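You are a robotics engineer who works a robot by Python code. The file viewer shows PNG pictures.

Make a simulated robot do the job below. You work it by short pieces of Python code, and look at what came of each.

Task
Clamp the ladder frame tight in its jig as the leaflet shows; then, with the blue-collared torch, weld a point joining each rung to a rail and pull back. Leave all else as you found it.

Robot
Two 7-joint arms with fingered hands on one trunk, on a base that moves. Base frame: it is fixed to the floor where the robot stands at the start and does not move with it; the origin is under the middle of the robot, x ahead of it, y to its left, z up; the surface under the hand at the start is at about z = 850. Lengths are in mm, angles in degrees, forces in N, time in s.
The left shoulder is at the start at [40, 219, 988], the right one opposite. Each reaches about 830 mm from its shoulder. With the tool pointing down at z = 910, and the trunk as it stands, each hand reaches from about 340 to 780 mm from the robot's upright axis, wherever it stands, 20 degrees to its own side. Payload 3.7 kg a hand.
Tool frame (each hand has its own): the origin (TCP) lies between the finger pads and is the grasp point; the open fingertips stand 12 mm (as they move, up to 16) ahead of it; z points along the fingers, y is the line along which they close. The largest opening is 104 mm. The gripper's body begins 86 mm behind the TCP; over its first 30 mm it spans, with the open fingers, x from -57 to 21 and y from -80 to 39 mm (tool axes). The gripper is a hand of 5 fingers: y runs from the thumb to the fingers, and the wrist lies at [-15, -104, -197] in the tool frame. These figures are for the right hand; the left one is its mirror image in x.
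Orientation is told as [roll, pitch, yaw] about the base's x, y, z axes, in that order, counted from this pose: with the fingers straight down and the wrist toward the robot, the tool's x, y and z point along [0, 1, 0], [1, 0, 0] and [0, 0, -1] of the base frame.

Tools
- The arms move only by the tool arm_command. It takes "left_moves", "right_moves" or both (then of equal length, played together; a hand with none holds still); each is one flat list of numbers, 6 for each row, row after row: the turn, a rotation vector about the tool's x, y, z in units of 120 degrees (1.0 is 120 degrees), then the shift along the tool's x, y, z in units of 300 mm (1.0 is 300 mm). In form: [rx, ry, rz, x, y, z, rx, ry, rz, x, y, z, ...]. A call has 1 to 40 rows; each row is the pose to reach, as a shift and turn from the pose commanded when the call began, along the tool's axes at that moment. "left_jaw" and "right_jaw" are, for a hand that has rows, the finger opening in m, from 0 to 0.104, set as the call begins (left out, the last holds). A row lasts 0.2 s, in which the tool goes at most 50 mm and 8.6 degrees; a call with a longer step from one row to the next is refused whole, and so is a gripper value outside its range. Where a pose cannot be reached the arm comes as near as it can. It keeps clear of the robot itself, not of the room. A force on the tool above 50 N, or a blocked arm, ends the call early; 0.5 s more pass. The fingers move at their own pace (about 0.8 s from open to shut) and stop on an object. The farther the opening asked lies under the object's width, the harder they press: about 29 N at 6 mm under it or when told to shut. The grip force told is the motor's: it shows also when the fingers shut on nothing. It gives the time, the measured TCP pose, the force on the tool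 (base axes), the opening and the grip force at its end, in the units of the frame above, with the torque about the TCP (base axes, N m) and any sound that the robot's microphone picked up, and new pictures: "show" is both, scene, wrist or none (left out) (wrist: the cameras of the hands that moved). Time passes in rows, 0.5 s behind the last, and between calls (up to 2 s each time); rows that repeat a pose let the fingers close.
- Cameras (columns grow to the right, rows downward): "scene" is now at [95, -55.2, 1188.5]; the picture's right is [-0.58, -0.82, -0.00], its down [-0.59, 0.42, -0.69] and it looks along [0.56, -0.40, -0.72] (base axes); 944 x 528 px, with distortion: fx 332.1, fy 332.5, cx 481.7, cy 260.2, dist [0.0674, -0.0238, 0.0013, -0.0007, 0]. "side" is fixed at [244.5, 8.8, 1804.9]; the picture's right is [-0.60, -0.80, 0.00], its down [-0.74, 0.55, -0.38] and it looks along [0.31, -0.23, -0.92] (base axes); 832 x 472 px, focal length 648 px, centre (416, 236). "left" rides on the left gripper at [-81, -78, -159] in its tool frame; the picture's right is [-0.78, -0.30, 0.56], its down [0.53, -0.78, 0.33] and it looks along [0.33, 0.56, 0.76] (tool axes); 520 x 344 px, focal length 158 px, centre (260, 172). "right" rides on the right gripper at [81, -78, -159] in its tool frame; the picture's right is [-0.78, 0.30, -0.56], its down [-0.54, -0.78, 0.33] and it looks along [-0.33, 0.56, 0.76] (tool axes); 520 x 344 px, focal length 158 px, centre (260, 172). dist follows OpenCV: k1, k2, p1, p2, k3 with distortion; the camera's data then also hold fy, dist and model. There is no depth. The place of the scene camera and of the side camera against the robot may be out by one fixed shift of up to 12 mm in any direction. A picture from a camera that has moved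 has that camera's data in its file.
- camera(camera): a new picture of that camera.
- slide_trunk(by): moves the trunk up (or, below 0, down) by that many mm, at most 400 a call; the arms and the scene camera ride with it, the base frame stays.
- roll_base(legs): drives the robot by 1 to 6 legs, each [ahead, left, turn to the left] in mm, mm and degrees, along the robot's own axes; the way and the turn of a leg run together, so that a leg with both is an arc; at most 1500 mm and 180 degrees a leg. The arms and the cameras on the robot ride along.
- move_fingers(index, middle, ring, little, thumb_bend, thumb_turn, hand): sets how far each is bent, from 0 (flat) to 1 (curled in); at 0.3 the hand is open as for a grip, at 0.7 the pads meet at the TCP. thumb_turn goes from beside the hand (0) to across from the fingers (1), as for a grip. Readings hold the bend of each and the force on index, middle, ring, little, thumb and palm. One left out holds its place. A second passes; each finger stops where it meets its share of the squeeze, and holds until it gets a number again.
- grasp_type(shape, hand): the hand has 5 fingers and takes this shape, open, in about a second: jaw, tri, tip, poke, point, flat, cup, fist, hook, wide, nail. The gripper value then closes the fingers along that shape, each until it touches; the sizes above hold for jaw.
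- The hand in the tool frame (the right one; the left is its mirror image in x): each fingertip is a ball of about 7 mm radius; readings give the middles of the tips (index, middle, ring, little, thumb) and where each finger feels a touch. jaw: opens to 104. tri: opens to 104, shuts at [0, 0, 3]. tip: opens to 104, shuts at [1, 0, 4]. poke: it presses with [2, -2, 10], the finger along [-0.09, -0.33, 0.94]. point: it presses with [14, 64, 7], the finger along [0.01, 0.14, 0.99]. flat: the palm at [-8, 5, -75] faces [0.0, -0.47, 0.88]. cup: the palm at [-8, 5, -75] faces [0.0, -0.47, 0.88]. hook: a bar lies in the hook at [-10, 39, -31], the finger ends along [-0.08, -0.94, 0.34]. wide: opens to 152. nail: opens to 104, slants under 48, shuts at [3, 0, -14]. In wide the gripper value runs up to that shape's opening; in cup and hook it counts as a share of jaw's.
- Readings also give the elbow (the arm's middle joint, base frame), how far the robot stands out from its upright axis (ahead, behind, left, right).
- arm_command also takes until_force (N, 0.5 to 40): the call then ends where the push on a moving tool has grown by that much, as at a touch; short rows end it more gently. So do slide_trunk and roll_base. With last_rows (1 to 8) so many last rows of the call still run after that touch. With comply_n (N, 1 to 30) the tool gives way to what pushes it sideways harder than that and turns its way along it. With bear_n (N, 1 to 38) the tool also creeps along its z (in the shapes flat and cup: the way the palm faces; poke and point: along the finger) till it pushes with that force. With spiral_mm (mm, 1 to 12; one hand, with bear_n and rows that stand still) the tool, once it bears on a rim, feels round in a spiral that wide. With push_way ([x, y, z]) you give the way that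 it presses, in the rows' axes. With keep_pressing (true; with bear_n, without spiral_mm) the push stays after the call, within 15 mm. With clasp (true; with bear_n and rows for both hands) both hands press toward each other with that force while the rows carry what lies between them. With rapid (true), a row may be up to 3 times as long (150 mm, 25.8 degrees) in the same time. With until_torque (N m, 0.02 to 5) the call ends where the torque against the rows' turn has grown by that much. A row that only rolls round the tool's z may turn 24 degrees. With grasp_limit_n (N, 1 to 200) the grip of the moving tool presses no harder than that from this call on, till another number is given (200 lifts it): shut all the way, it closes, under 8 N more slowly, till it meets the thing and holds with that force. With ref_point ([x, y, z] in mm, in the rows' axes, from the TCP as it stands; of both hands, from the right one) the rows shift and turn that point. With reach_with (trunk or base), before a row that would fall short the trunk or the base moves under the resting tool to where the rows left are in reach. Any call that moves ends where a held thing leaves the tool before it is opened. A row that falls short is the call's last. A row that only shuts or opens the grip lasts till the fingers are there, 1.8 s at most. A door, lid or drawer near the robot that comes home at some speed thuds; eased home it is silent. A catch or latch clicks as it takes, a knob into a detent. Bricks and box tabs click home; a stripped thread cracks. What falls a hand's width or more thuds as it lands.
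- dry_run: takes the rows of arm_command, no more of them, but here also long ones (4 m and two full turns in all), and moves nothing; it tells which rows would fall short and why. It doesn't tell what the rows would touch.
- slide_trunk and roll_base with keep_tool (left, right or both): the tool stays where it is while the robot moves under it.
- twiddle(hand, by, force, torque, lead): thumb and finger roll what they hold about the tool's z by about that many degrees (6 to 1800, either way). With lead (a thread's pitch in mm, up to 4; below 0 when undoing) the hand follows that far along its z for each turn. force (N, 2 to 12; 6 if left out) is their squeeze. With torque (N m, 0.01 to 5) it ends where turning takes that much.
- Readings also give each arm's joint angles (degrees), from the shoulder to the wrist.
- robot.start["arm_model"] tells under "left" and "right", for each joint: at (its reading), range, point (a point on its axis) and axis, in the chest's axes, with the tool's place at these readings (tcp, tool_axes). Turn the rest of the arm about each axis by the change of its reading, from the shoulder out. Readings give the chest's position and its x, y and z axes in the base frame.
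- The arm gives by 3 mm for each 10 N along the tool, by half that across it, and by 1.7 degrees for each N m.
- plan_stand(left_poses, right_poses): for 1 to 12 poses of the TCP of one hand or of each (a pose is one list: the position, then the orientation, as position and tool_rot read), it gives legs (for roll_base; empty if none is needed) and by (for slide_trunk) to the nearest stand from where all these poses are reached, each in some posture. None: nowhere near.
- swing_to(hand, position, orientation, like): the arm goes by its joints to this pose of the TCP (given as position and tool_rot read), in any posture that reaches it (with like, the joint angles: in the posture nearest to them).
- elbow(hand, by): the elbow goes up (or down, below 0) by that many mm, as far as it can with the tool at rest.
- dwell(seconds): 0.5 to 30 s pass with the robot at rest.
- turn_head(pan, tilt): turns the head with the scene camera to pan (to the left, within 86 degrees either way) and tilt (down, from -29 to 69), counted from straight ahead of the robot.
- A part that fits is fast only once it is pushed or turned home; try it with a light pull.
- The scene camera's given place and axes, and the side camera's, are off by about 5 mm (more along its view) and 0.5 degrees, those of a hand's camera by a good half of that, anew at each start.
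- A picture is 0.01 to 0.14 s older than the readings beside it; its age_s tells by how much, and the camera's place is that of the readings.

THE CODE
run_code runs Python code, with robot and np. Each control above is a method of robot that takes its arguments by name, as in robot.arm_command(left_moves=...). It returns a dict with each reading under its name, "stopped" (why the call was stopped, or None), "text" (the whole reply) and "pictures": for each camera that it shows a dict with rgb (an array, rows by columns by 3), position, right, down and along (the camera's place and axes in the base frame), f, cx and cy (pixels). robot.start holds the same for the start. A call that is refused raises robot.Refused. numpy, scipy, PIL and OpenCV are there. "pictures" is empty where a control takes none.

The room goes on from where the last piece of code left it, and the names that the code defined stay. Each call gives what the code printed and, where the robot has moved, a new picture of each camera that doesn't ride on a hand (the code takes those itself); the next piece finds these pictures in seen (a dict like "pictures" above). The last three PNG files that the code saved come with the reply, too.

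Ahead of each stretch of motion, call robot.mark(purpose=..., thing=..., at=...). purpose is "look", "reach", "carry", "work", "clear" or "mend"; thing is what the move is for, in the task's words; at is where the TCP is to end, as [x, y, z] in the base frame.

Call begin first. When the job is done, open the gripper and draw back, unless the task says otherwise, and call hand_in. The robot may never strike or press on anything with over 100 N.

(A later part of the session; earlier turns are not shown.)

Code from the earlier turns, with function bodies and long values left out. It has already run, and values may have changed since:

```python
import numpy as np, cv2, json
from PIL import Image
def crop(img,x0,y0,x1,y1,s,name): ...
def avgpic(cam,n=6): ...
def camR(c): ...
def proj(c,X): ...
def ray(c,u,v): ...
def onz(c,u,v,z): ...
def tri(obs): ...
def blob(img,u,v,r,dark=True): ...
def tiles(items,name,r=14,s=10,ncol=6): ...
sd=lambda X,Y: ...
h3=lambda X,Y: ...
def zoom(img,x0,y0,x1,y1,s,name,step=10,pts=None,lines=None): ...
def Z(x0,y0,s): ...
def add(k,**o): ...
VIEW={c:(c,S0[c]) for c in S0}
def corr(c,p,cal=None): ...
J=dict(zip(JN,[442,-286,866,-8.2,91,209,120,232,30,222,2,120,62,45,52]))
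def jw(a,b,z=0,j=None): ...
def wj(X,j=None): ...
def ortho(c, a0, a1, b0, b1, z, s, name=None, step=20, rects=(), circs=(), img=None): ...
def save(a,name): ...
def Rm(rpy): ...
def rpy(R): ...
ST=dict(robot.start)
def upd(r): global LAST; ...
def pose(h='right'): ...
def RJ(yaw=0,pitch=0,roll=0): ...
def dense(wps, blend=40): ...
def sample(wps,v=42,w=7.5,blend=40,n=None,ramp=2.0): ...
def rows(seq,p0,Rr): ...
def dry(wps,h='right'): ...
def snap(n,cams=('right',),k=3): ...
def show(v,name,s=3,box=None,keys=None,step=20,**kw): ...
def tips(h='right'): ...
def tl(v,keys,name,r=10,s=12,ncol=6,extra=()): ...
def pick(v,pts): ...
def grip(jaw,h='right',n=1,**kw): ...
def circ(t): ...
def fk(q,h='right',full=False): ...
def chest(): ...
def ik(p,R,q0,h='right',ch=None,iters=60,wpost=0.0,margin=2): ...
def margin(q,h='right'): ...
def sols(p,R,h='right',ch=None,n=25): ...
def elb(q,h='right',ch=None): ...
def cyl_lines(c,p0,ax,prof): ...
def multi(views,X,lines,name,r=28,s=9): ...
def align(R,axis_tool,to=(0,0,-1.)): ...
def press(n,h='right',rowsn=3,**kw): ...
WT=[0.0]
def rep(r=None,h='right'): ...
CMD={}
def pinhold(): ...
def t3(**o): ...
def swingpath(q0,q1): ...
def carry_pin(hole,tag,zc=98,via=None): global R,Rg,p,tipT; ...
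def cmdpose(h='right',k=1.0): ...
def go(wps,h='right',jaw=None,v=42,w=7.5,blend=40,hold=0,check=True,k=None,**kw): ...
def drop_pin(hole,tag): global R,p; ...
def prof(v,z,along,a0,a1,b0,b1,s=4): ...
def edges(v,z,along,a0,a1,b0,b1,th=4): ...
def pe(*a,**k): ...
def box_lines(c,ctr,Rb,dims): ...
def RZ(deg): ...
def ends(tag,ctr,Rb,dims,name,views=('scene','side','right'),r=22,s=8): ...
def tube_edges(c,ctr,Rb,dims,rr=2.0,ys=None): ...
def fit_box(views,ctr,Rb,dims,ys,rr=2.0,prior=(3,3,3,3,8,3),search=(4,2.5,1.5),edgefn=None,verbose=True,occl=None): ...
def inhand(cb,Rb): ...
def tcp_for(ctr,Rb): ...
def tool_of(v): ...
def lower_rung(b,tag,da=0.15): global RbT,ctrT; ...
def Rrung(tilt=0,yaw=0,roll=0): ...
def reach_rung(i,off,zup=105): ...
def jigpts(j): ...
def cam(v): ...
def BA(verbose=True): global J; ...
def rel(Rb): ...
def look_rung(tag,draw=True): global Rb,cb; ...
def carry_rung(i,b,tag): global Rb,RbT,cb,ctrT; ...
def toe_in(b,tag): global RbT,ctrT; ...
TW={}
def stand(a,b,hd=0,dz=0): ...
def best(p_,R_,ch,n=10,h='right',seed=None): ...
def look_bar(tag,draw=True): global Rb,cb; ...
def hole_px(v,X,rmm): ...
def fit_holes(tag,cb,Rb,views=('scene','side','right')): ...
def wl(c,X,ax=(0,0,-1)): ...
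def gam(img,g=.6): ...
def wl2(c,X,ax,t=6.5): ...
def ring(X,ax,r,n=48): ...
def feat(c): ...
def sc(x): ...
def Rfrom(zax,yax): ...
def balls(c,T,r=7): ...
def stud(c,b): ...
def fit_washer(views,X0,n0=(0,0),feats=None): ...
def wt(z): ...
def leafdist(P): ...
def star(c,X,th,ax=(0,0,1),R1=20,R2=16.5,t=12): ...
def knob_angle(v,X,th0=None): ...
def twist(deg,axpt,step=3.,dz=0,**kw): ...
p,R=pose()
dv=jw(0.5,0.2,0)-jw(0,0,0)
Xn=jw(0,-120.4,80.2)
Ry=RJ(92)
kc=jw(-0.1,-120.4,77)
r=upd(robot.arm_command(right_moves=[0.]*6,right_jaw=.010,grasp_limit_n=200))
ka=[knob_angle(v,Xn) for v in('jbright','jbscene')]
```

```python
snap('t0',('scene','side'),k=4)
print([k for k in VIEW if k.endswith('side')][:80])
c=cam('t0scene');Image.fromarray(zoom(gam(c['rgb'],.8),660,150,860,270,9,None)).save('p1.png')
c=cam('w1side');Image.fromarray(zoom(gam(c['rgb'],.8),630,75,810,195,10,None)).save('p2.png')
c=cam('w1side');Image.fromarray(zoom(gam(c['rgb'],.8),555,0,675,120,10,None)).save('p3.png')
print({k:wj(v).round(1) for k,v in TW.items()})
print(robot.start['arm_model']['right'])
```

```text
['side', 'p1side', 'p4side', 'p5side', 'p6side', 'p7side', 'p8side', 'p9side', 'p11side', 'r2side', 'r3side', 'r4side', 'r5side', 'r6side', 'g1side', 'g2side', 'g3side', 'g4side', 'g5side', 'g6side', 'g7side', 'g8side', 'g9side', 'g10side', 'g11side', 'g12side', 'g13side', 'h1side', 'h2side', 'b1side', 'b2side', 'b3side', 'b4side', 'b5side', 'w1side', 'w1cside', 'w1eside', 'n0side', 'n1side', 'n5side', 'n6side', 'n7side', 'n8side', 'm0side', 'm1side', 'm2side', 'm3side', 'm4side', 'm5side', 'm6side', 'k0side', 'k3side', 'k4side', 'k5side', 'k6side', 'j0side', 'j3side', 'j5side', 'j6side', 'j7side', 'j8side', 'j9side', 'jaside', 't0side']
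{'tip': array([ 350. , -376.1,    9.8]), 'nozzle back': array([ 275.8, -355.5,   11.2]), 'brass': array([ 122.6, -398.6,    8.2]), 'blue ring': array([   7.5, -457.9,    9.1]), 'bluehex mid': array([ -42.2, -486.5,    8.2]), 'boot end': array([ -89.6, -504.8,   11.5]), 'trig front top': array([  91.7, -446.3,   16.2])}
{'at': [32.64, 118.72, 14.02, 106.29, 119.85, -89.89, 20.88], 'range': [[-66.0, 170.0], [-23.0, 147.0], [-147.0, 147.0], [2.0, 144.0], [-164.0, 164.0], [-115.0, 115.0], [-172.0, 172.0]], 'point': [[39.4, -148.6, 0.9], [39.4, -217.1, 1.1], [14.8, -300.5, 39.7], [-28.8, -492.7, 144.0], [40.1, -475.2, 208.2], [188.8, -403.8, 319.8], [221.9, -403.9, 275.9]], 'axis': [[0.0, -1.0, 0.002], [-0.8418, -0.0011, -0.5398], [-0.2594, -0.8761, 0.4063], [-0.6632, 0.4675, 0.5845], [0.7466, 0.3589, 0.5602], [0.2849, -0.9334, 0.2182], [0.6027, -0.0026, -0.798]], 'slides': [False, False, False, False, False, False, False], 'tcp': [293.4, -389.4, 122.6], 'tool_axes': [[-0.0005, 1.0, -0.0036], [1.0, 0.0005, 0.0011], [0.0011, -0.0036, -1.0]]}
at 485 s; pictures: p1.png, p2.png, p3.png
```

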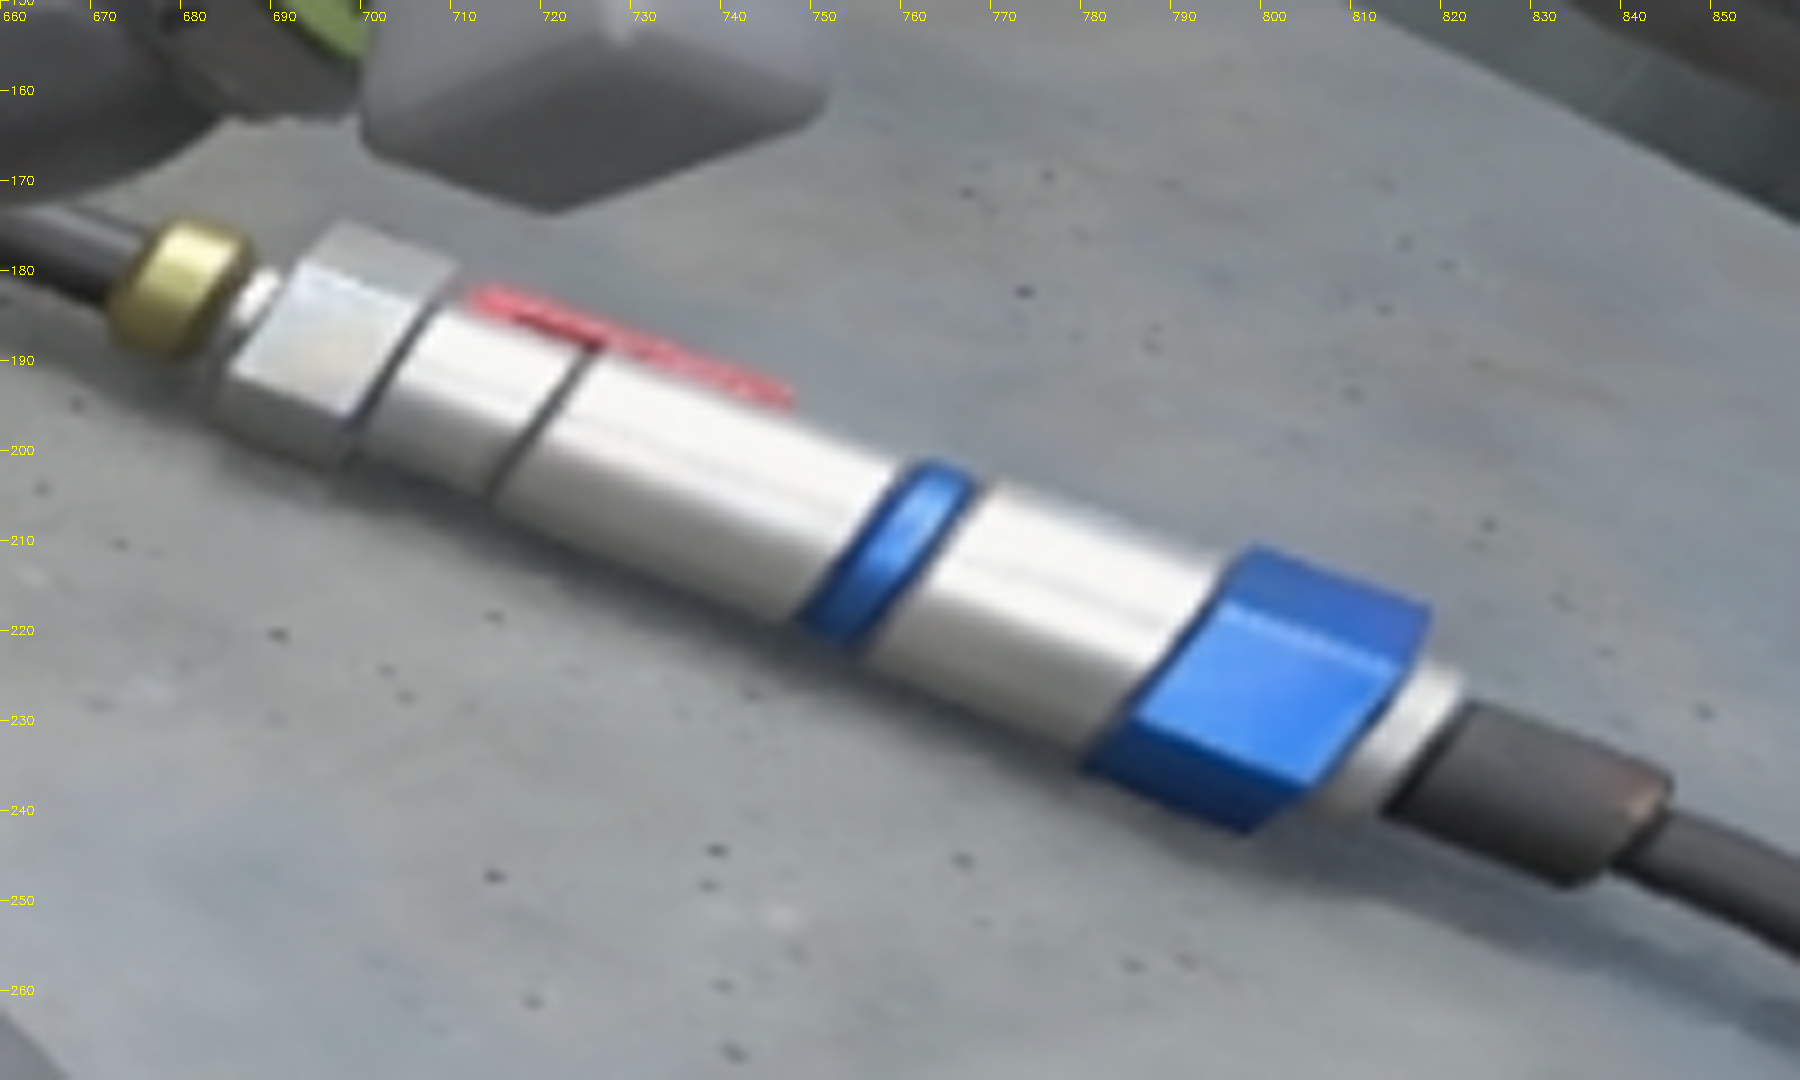

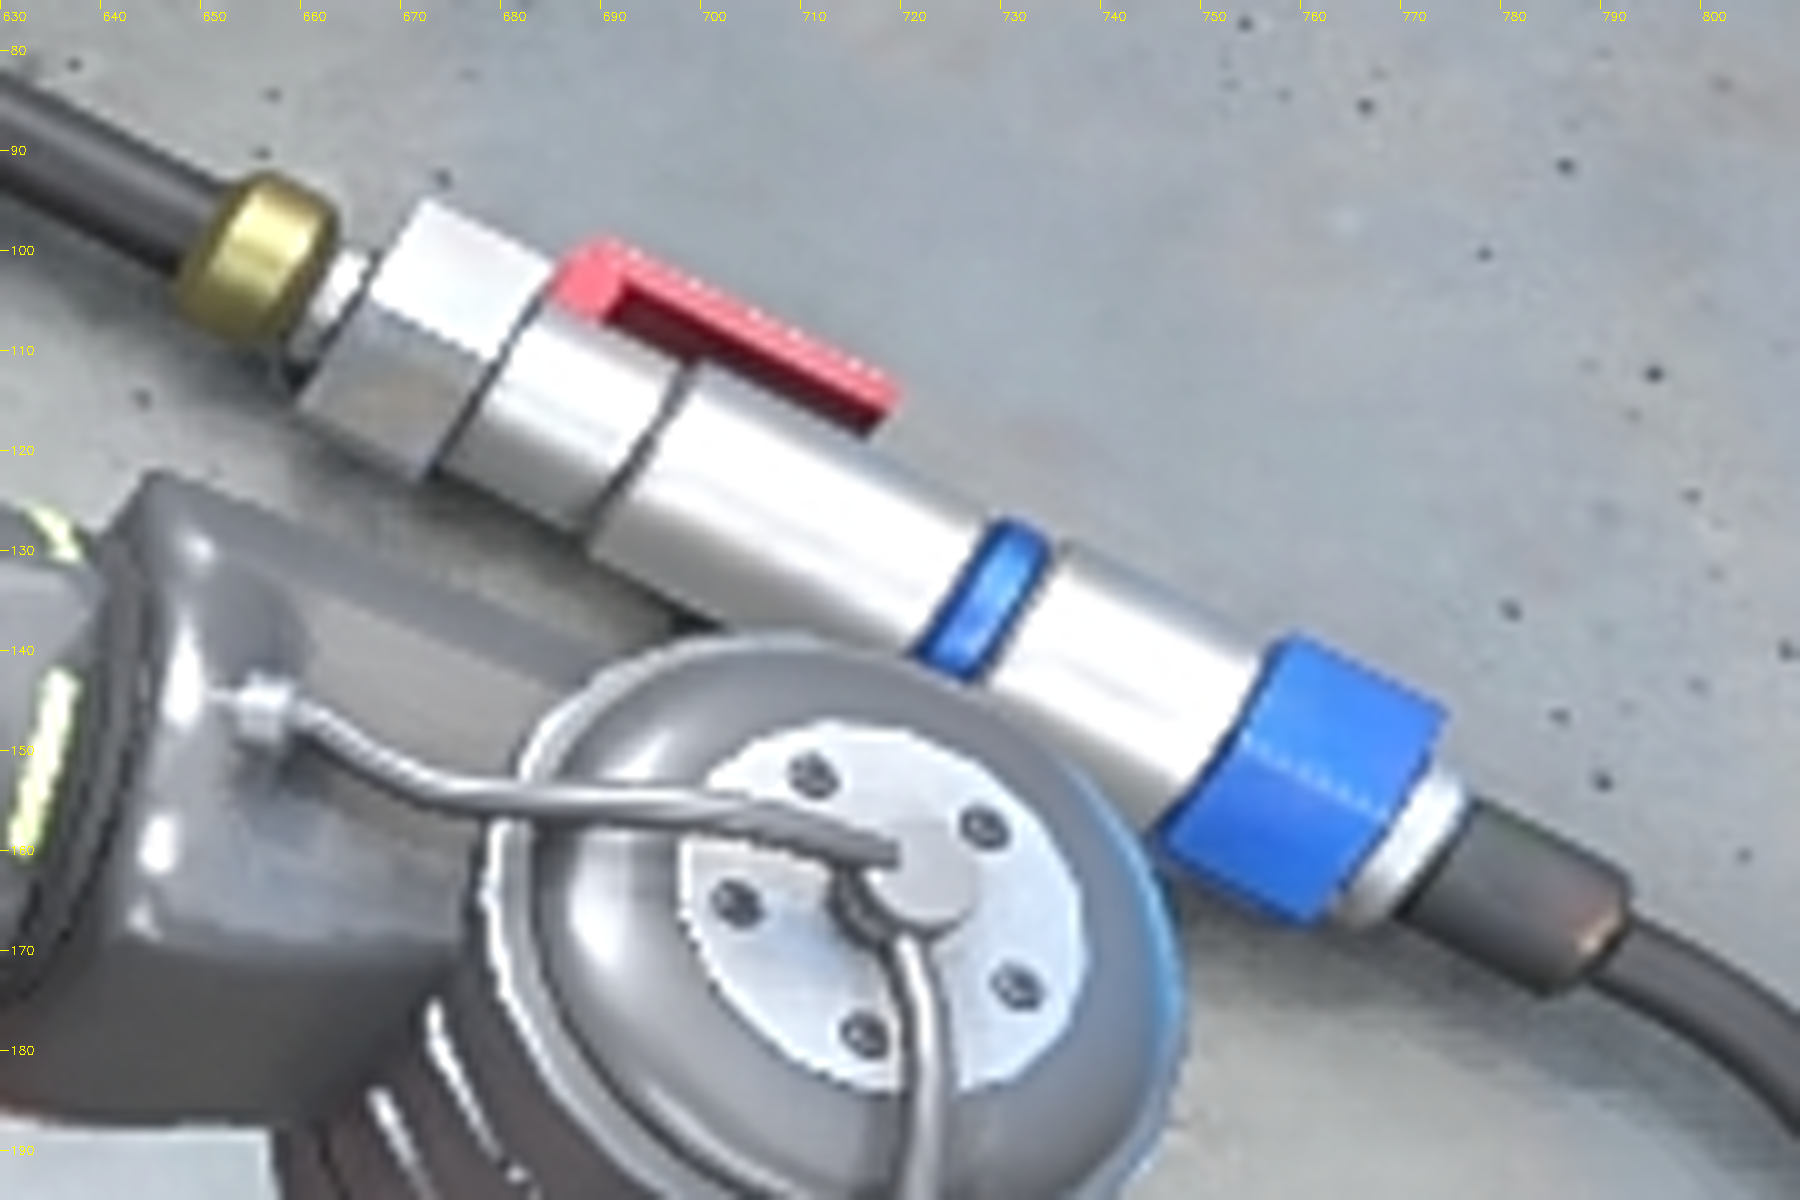

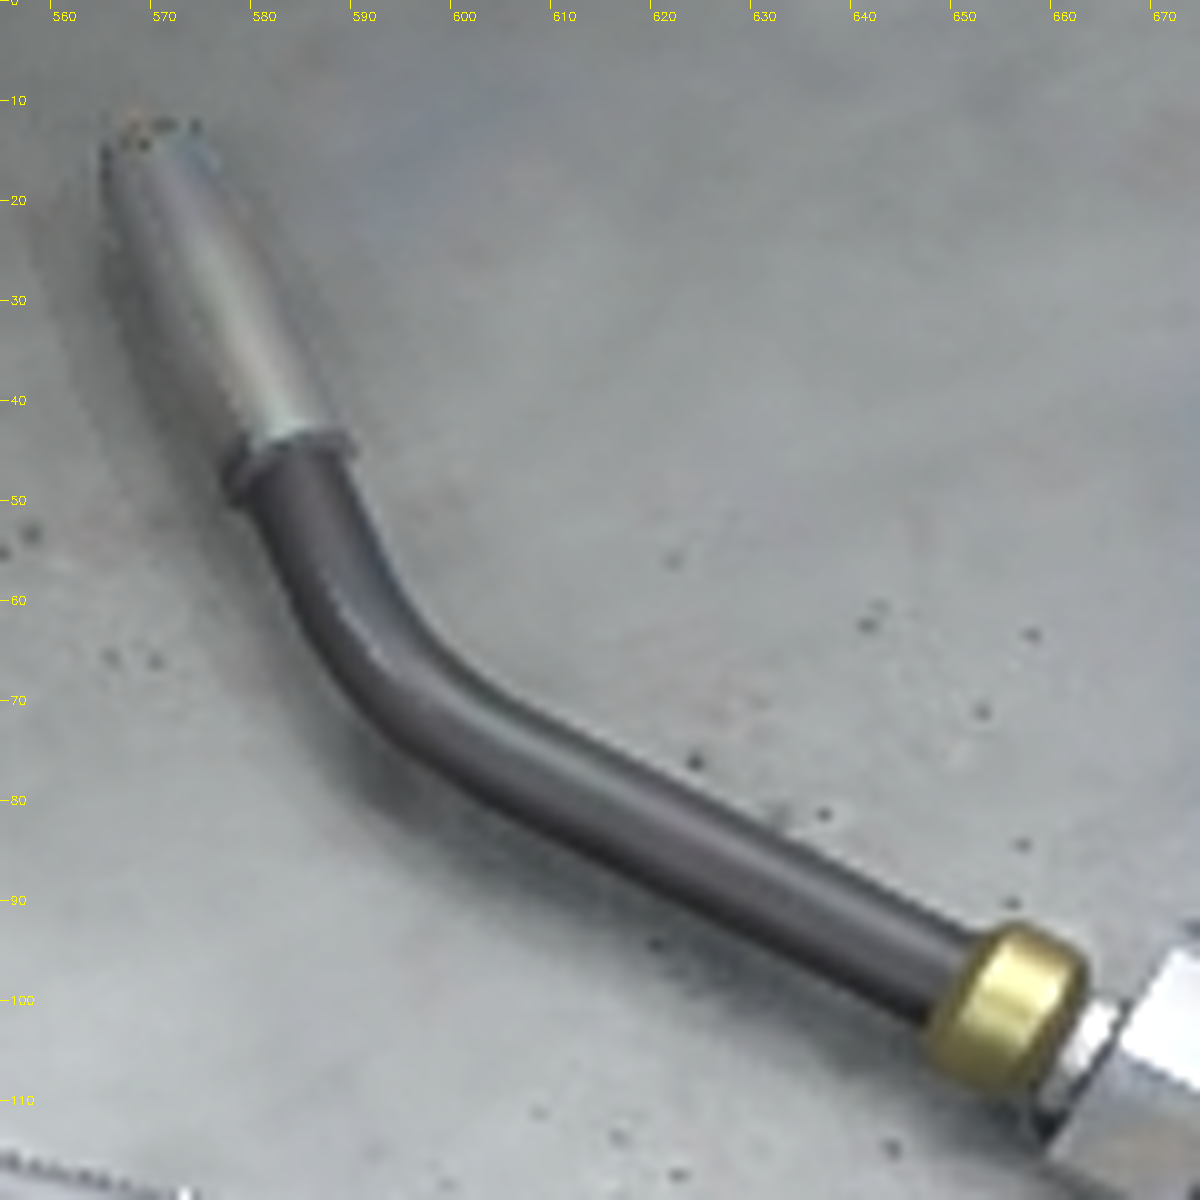

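```python
def tframe(a,b,z,hd):
    o=jw(a,b,z);es=jw(np.cos(np.radians(hd)),np.sin(np.radians(hd)),0)-jw(0,0,0);ez=np.array([0,0,-1.]);return o,np.column_stack([es,np.cross(ez,es),ez])
TO,TR=tframe(7.5,-457.9,8.5,27.5)
def tloc(X,o=None,Rr=None): return TR.T@(X-TO)
sv=cam('w1side');sc_=cam('t0scene')
for nm,uv,z in[('lever free top outer',(720,114.3),16),('lever free top inner',(718.8,116.3),16),('lever hinge outer',(689.5,99),16),('groove top',(693.5,119),26),('hex rear top',(679.7,111),29),('hex front top',(666.5,104.3),29),('ring top',(729,134.3),26),('bluehex front top',(754,149.3),29),('bluehex rear top',(768.5,156),29),('brass',(655.8,100.5),8.5),('boot end',(789,168),8.5),('tip',(570,14),8.5),('nozzle back',(583.7,46.5),8.5),('bend',(594,68),8.5),('neck',(630,88),8.5)]:
    print(nm,tloc(onz(sv,*uv,J['z']+z)).round(1))
X,e=t3(w1side=(720,114.3),t0scene=(748,193.5));print('lever free',tloc(X).round(1),e)
X,e=t3(w1side=(754,149.3),t0scene=(796,216.8));print('bluehex front top',tloc(X).round(1),e)
X,e=t3(w1side=(679.7,111),t0scene=(706.7,185));print('hex rear top',tloc(X).round(1),e)
def torch_lines(c,o,Rr,tipS=(343,86)):
    P=lambda s,n,z=0:o+Rr@np.array([s,n,z],float)
    L=cyl_lines(c,o,Rr[:,0],[(-42,17.5),(0,17.5),(62,17.5),(90,17.5)])+cyl_lines(c,o,Rr[:,0],[(122,15),(137,15)])+cyl_lines(c,o,Rr[:,0],[(-80,12.5),(-108,11)])
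    for zz in(-7,7): L.append(proj(c,[P(86,18,zz),P(86,27,zz),P(31,27,zz),P(31,23,zz),P(76,23,zz),P(76,18,zz)]))
    L.append(proj(c,[P(137,0),P(235,0),P(255,5),P(*tipS)]))
    d=np.array([tipS[0]-255,tipS[1]-5,0.]);d/=np.linalg.norm(d)
    L+=cyl_lines(c,P(*tipS),-Rr@d,[(0,8),(25,11),(75,11)])
    return L
Image.fromarray(zoom(gam(sv['rgb'],.8),555,0,800,185,7,None,lines=torch_lines(sv,TO,TR))).save('p1.png')
Image.fromarray(zoom(gam(sc_['rgb'],.8),660,150,860,270,9,None,lines=torch_lines(sc_,TO,TR))).save('p2.png')
```

```text
lever free top outer [27.8 29.8 -7.5]
lever free top inner [27.9 25.  -7.5]
lever hinge outer [83.1 29.7 -7.5]
groove top [ 61.4 -11.2 -17.5]
hex rear top [ 87.1 -11.9 -20.5]
hex front top [111.  -11.9 -20.5]
ring top [  0.9  -6.4 -17.5]
bluehex front top [-43.4 -12.8 -20.5]
bluehex rear top [-67.5 -11.7 -20.5]
brass [129.4   1.7   0. ]
boot end [-107.8    2.2    0. ]
tip [340.4  85.7   0. ]
nozzle back [285.4  34.8  -0. ]
bend [248.6   3.6   0. ]
neck [177.5   0.5  -0. ]
lever free [28.3 28.1 -9.3] [array([-0.2, -0.1]), array([0.3, 0. ])]
bluehex front top [-43.  -13.9 -21.8] [array([-0.1, -0. ]), array([0.2, 0. ])]
hex rear top [ 87.1 -10.5 -18.8] [array([-0., -0.]), array([0., 0.])]
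at 485 s; pictures: p1.png, p2.png
```

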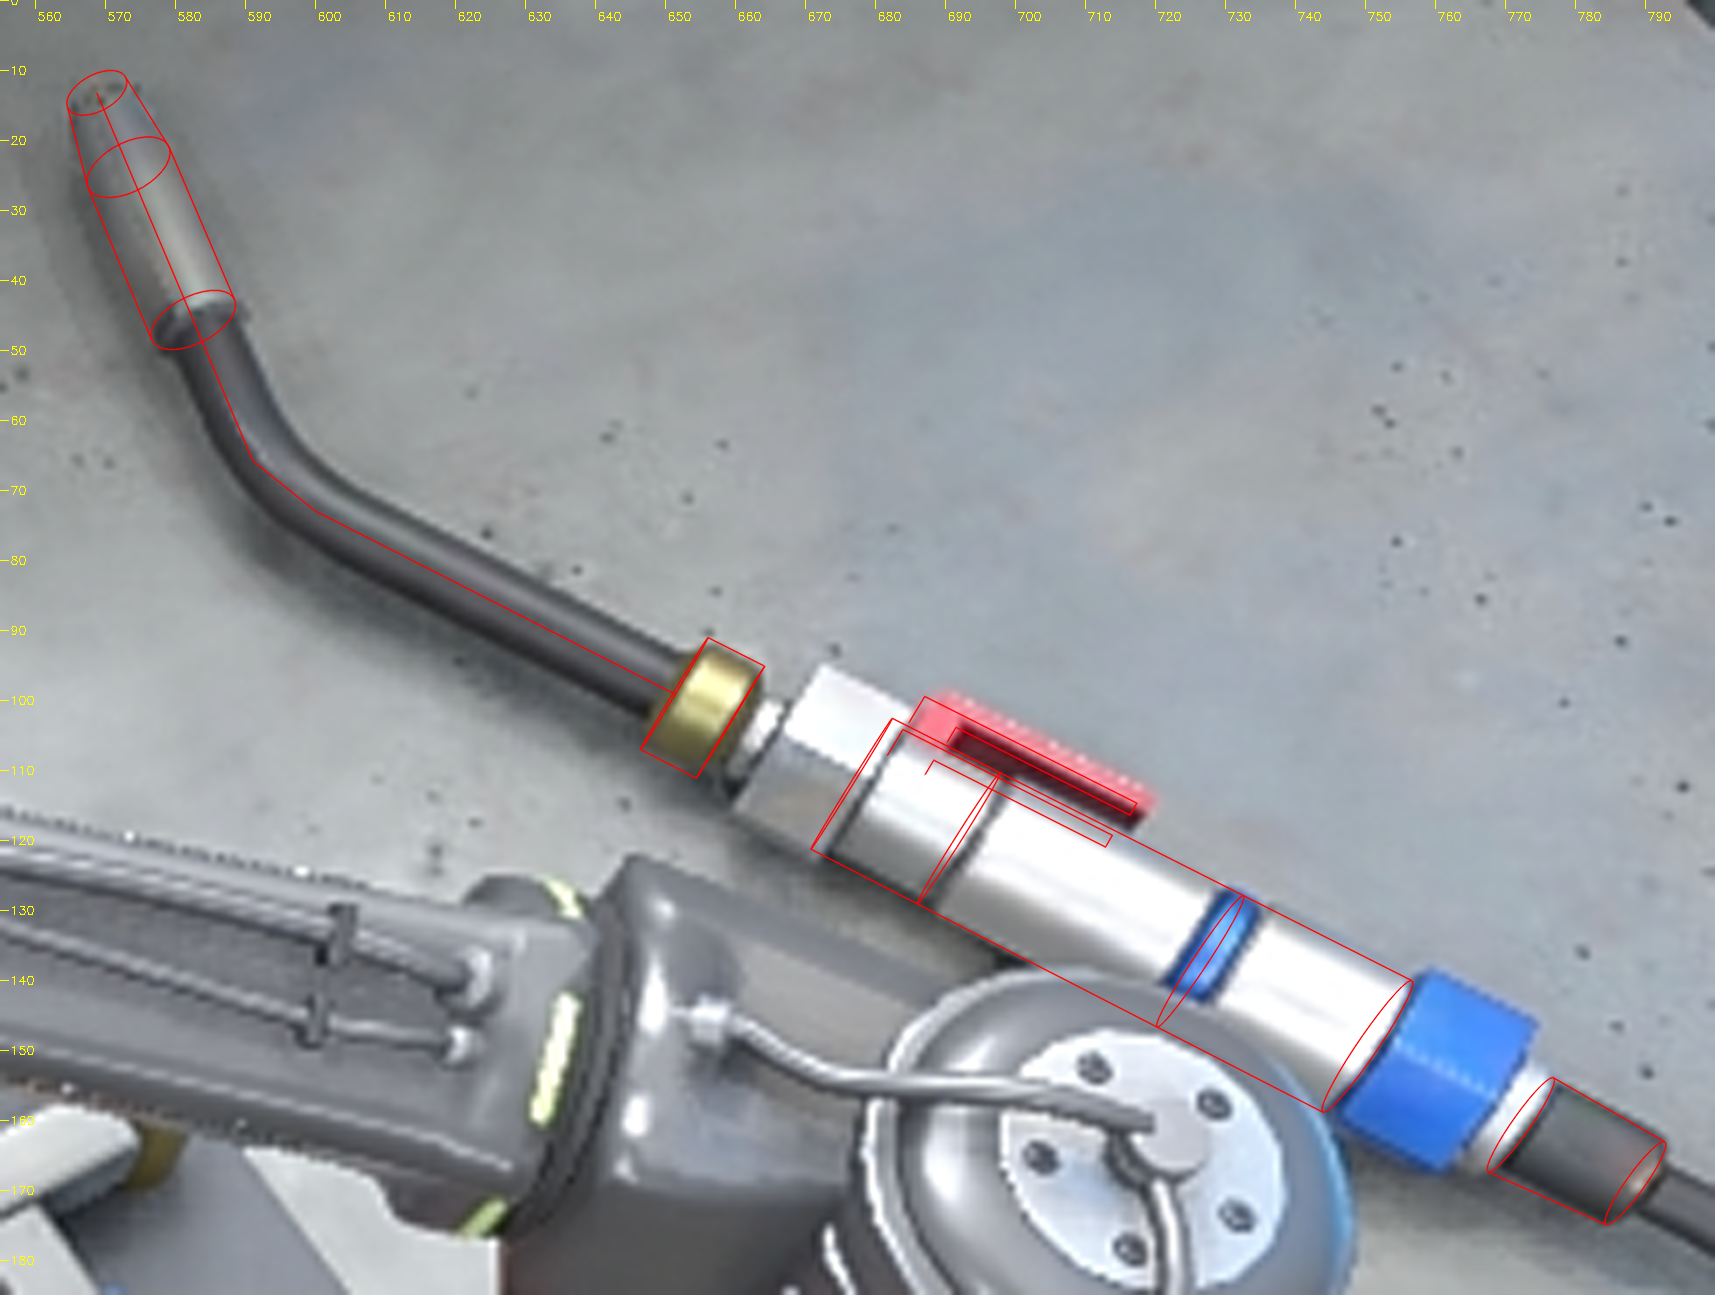

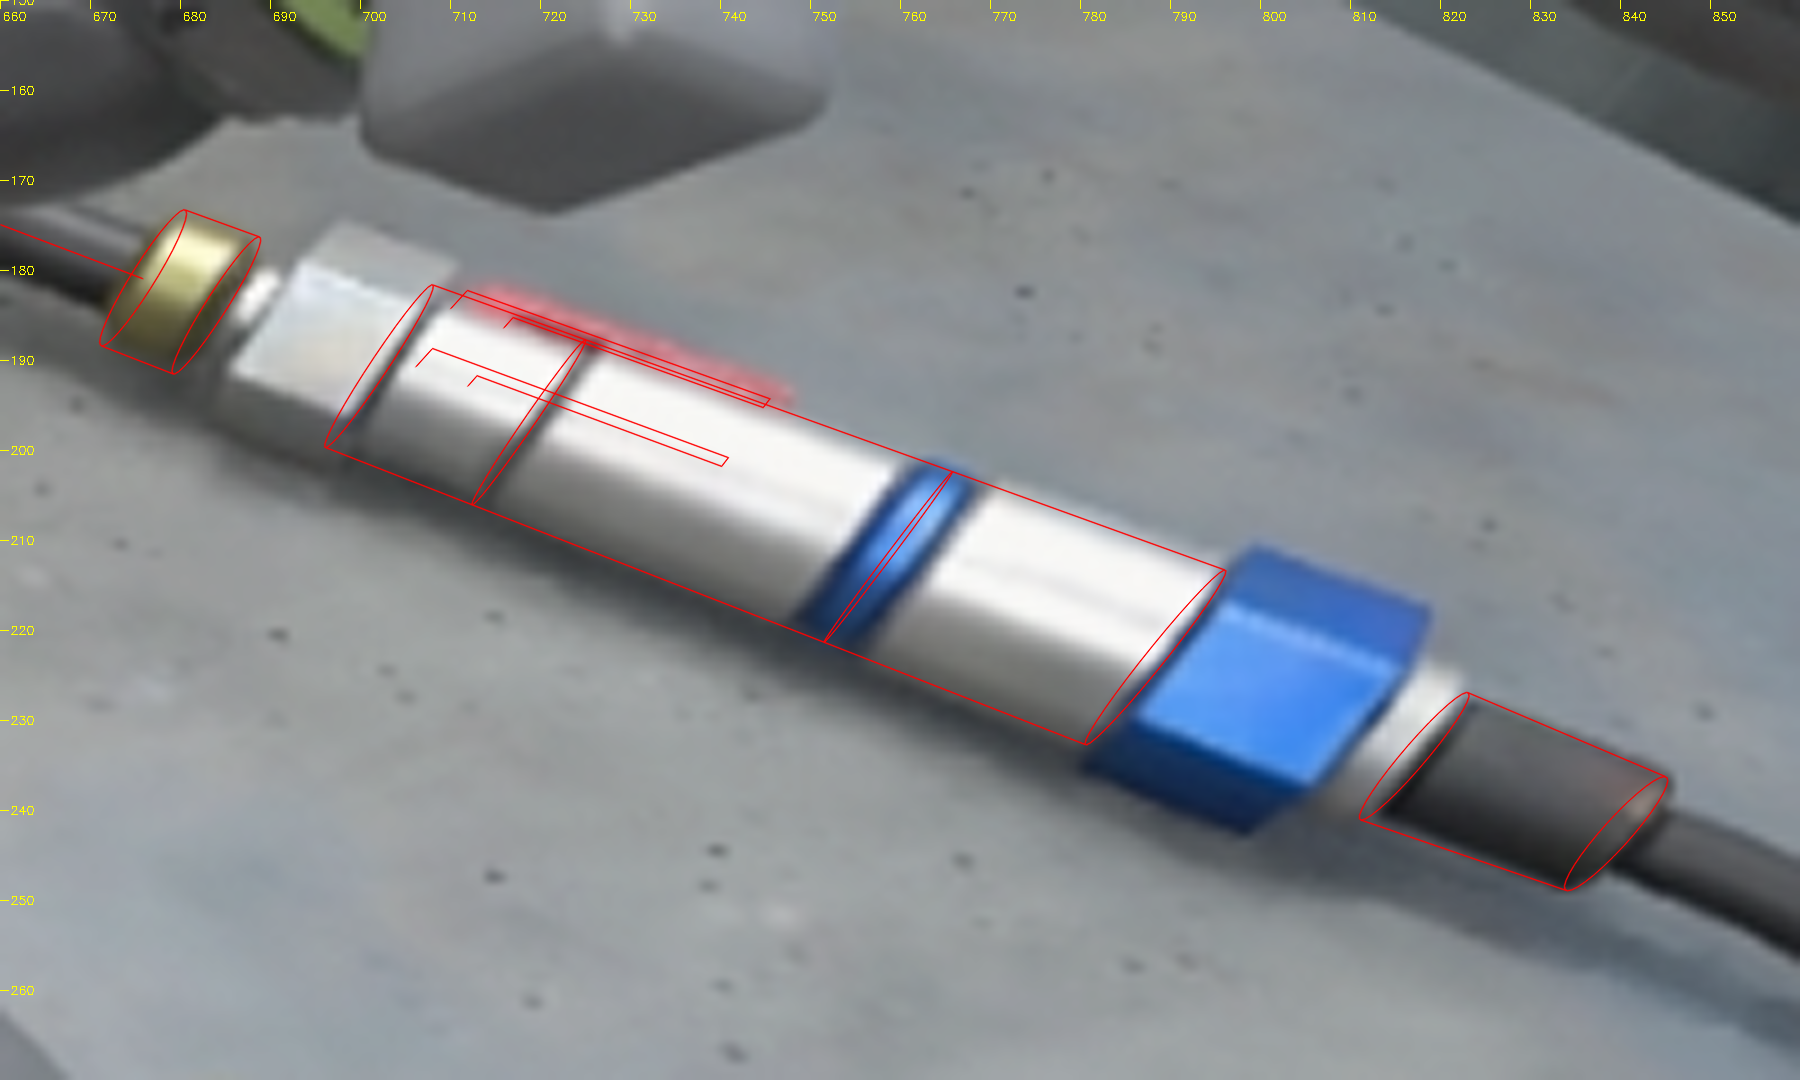

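```python
print(ST['right_joint angles'],ST['chest position'],wj(np.array(ST['chest position'])))
sv=cam('side') if 'side' in VIEW else None
for uv in((750,450),(800,390),(830,400),(790,470)):
    print(uv,[wj(onz(sv,*uv,z)).round()[:2] for z in(0,300,600)])
Image.fromarray(zoom(gam(sv['rgb'],.8),0,0,832,472,2,None,step=50)).save('p1.png')
```

```text
[73.4, 99.5, -53.2, 128.8, 104.4, -67.2, 2.2] [82.9, -70.3, 1038.2] [-387.85  166.86  175.39]
(750, 450) [array([-544., -569.]), array([-494., -431.]), array([-443., -293.])]
(800, 390) [array([-488., -791.]), array([-447., -616.]), array([-406., -441.])]
(830, 400) [array([-548., -844.]), array([-497., -660.]), array([-446., -476.])]
(790, 470) [array([-634., -628.]), array([-568., -480.]), array([-503., -332.])]
at 485 s; pictures: p1.png
```

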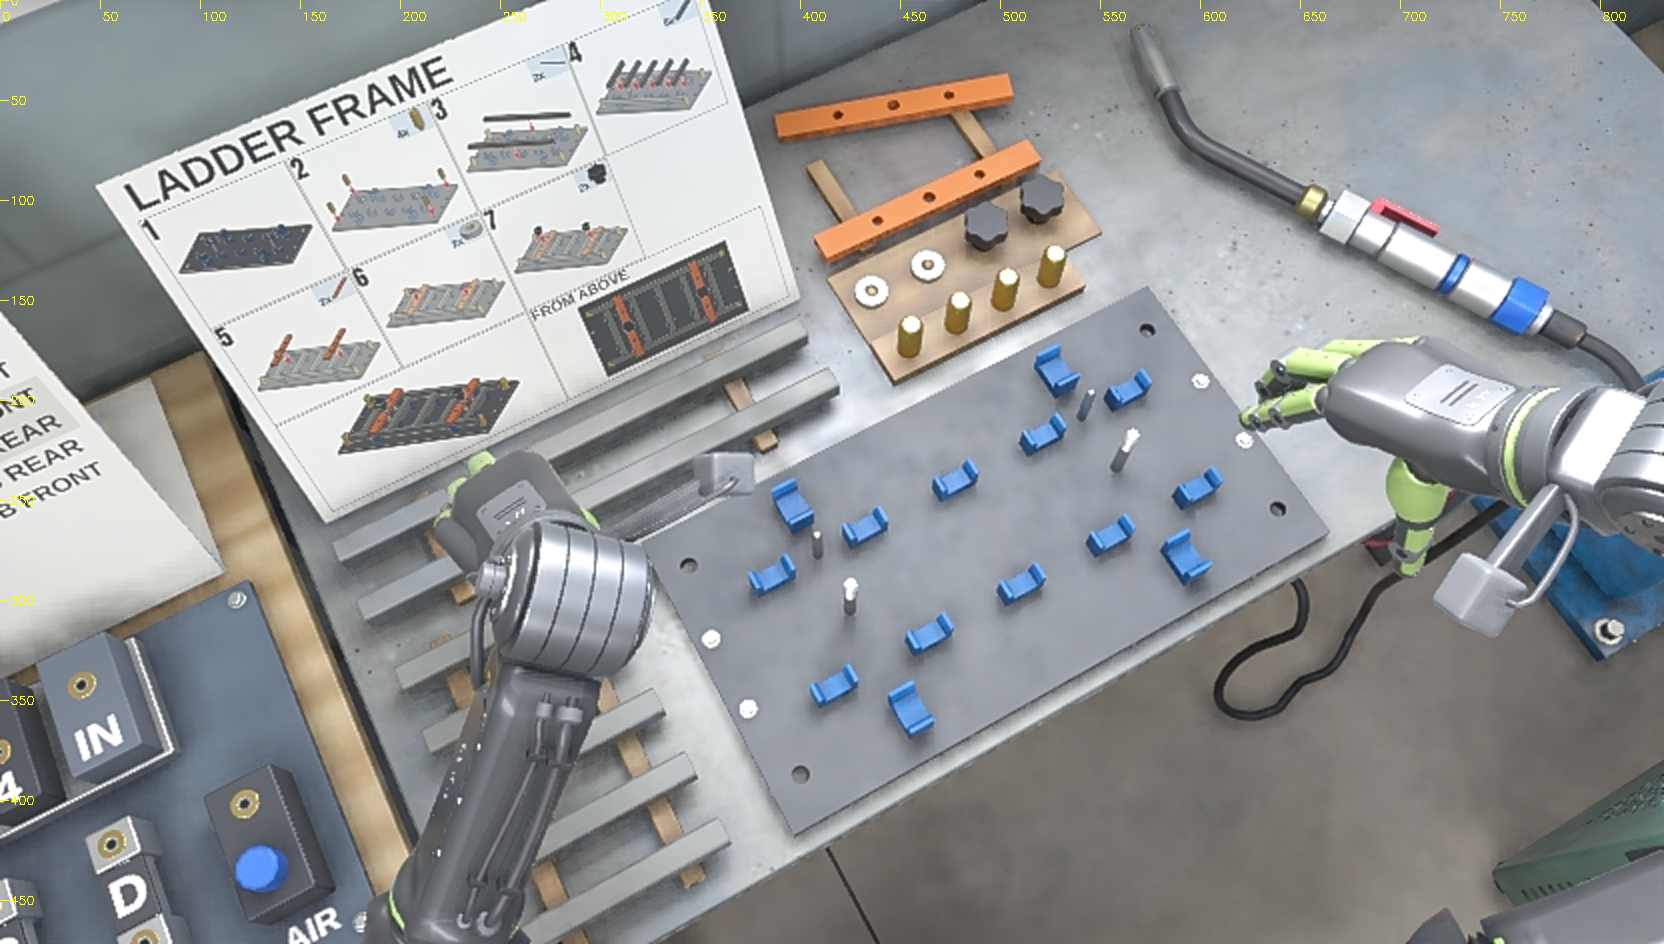

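```python
def gripT(th=30,ph=8,s_mid=16,c=6,dz=-7.):
    # torch frame in the tool: axes and origin
    th,ph=np.radians([th,ph]);es=np.array([np.cos(th)*np.cos(ph),np.sin(th)*np.cos(ph),np.sin(ph)]);en=np.array([-np.sin(th),np.cos(th),0]);ed=np.cross(es,en)
    Rt=np.column_stack([es,en,ed]);a0=np.array([0,c,dz])
    ym=c+(21.5-11*np.sin(th))/np.cos(th);sm=(np.array([-11,ym,4])-a0)@es
    return a0+es*(sm-s_mid),Rt
oT,RtT=gripT()
TIP=np.array([340.5,86,0.]);BOOT=np.array([-108.,0,0])
def torchR(h,be,ro=90):
    h=np.radians(h+J['yaw']);be=np.radians(be);es=np.array([np.cos(h)*np.cos(be),np.sin(h)*np.cos(be),-np.sin(be)]);rt=np.array([np.sin(h),-np.cos(h),0]);dn=np.cross(es,rt)
    en=rt*np.cos(np.radians(ro))+dn*np.sin(np.radians(ro));return np.column_stack([es,en,np.cross(es,en)])
def tool_from_torch(o,Rr): Rt=Rr@RtT.T;return o-Rt@oT,Rt
def tool_from_tip(X,Rr): return tool_from_torch(X-Rr@TIP,Rr)
print(torchR(27.5,0,0)-TR)
pp,Rp=tool_from_torch(TO,TR);print('pick',wj(pp),rpy(Rp))
import time;t0=time.time()
res=[]
for (a,b,hd) in[(-600,-60,0),(-600,40,0),(-560,120,0),(-640,0,0)]:
  ch=stand(a,b,hd,50)
  q=best(pp,Rp,ch,n=4);print((a,b,hd),'pick',None if q is None else (np.round(q),round(margin(q))))
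  for h in(-15,0,15,30):
    for be in(25,38):
      o=[]
      for bt in(-160,160):
        Rr=torchR(h,be);p_,R_=tool_from_tip(jw(79.5,bt,35),Rr)
        q=best(p_,R_,ch,n=3);bo=jw(79.5,bt,35)+Rr@(BOOT-TIP)
        cb_=bo-Rr[:,0]*110
        o.append((None if q is None else round(margin(q)),int(np.linalg.norm((cb_-ch[0])[:2]))))
      print('   h',h,'be',be,o)
print(time.time()-t0)
```

```text
[[-0. -0.  0.]
 [-0.  0. -0.]
 [-0.  0.  0.]]
pick [  16.42 -447.4     1.15] [  6.94  -3.99 -40.96]
(-600, -60, 0) pick (array([ 87.,  71., -84.,  92.,  55., -69.,  70.]), 46)
   h -15 be 25 [(3, 226), (None, 409)]
   h -15 be 38 [(2, 305), (4, 442)]
   h 0 be 25 [(15, 232), (3, 303)]
   h 0 be 38 [(12, 308), (2, 365)]
   h 15 be 25 [(24, 316), (20, 246)]
   h 15 be 38 [(13, 365), (16, 328)]
   h 30 be 25 [(10, 431), (32, 273)]
   h 30 be 38 [(None, 452), (16, 345)]
(-600, 40, 0) pick (array([ 90.,  77., -88.,  80.,  63., -59.,  54.]), 56)
   h -15 be 25 [(3, 238), (2, 330)]
   h -15 be 38 [(9, 321), (8, 376)]
   h 0 be 25 [(30, 289), (2, 241)]
   h 0 be 38 [(15, 354), (2, 316)]
   h 15 be 25 [(13, 392), (18, 225)]
   h 15 be 38 [(4, 428), (20, 306)]
   h 30 be 25 [(None, 513), (26, 295)]
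   h 30 be 38 [(None, 522), (11, 351)]
(-560, 120, 0) pick (array([ 85.,  85., -82.,  76.,  70., -55.,  40.]), 60)
   h -15 be 25 [(14, 244), (2, 246)]
   h -15 be 38 [(11, 320), (2, 300)]
   h 0 be 25 [(22, 327), (3, 174)]
   h 0 be 38 [(12, 376), (8, 255)]
   h 15 be 25 [(2, 442), (20, 202)]
   h 15 be 38 [(None, 463), (19, 272)]
   h 30 be 25 [(None, 565), (23, 303)]
   h 30 be 38 [(None, 562), (13, 340)]
(-640, 0, 0) pick (array([ 94.,  68., -94.,  74.,  63., -59.,  58.]), 53)
   h -15 be 25 [(8, 268), (2, 387)]
   h -15 be 38 [(16, 350), (2, 432)]
   h 0 be 25 [(30, 296), (2, 296)]
   h 0 be 38 [(18, 368), (3, 368)]
   h 15 be 25 [(19, 387), (24, 268)]
   h 15 be 38 [(5, 432), (26, 350)]
   h 30 be 25 [(None, 503), (28, 321)]
   h 30 be 38 [(None, 522), (2, 385)]
1.170346736907959
at 485 s; pictures: none, as the robot has not moved
```

```python
robot.mark(purpose='clear',thing='star knob 2',at=[float(x) for x in jw(10,-150,135)])
grip(56,n=1)
p,R=pose();CMD['right']=None
pre=pp+[0,0,125]
print(best(pre,Rp,chest()))
robot.mark(purpose='reach',thing='blue-collared torch',at=[float(x) for x in pre])
try:
    go([(p+[0,0,48],R,25),(jw(35,-280,140),RJ(5),60),(pre,Rp)],v=40,k=.3)
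except RuntimeError: pass
robot.mark(purpose='look',thing='floor behind and right of the robot',at=[float(x) for x in pose()[0]])
r=upd(robot.turn_head(pan=-84,tilt=50))
snap('t1',('scene','right'))
show('t1scene','p1.png',s=2,keys=[],step=50);show('t1right','p2.png',s=3,keys=[],step=50,lines=torch_lines(cam('t1right'),TO,TR))
```

```text
t 488.1 | jig [  -1.4 -114.4   77.2] rot [ 0.4 -0.1 40.6] F [-0.2, 0.4, 0.2] T [-0.02, -0.04, -0.01] gap 56.9 grip 0.2 ff [0.0, 0.0, 0.1, 0.1, 0.1, 0.1]  
     {'right_mean force': [-0.42, 0.21, 0.31], 'right hand out of reach, approached as far as the arm can': "row 1 (row 1: the arm can't take that pose from this posture; short by 0.0 mm and 4.0 degrees)"}
   tips [[0.3, 35.3, 4.6], [-9.2, -4.2, -48.6], [-24.7, -7.1, -56.2], [-35.5, -7.8, -63.1], [0.5, -35.1, 2.7]]
[101.77 108.15 -71.35  92.83  76.83 -79.85  24.52]
t 491.6 | jig [  16.4 -451.   124.9] rot [  6.9  -4.1 -32.9] F [0.4, -1.0, 0.0] T [0.02, -0.01, -0.02] gap 56.5 grip 0.1 ff [0.0, 0.1, 0.0, 0.0, 0.0, 0.1]
at 493 s; pictures: scene, side, p1.png, p2.png
```

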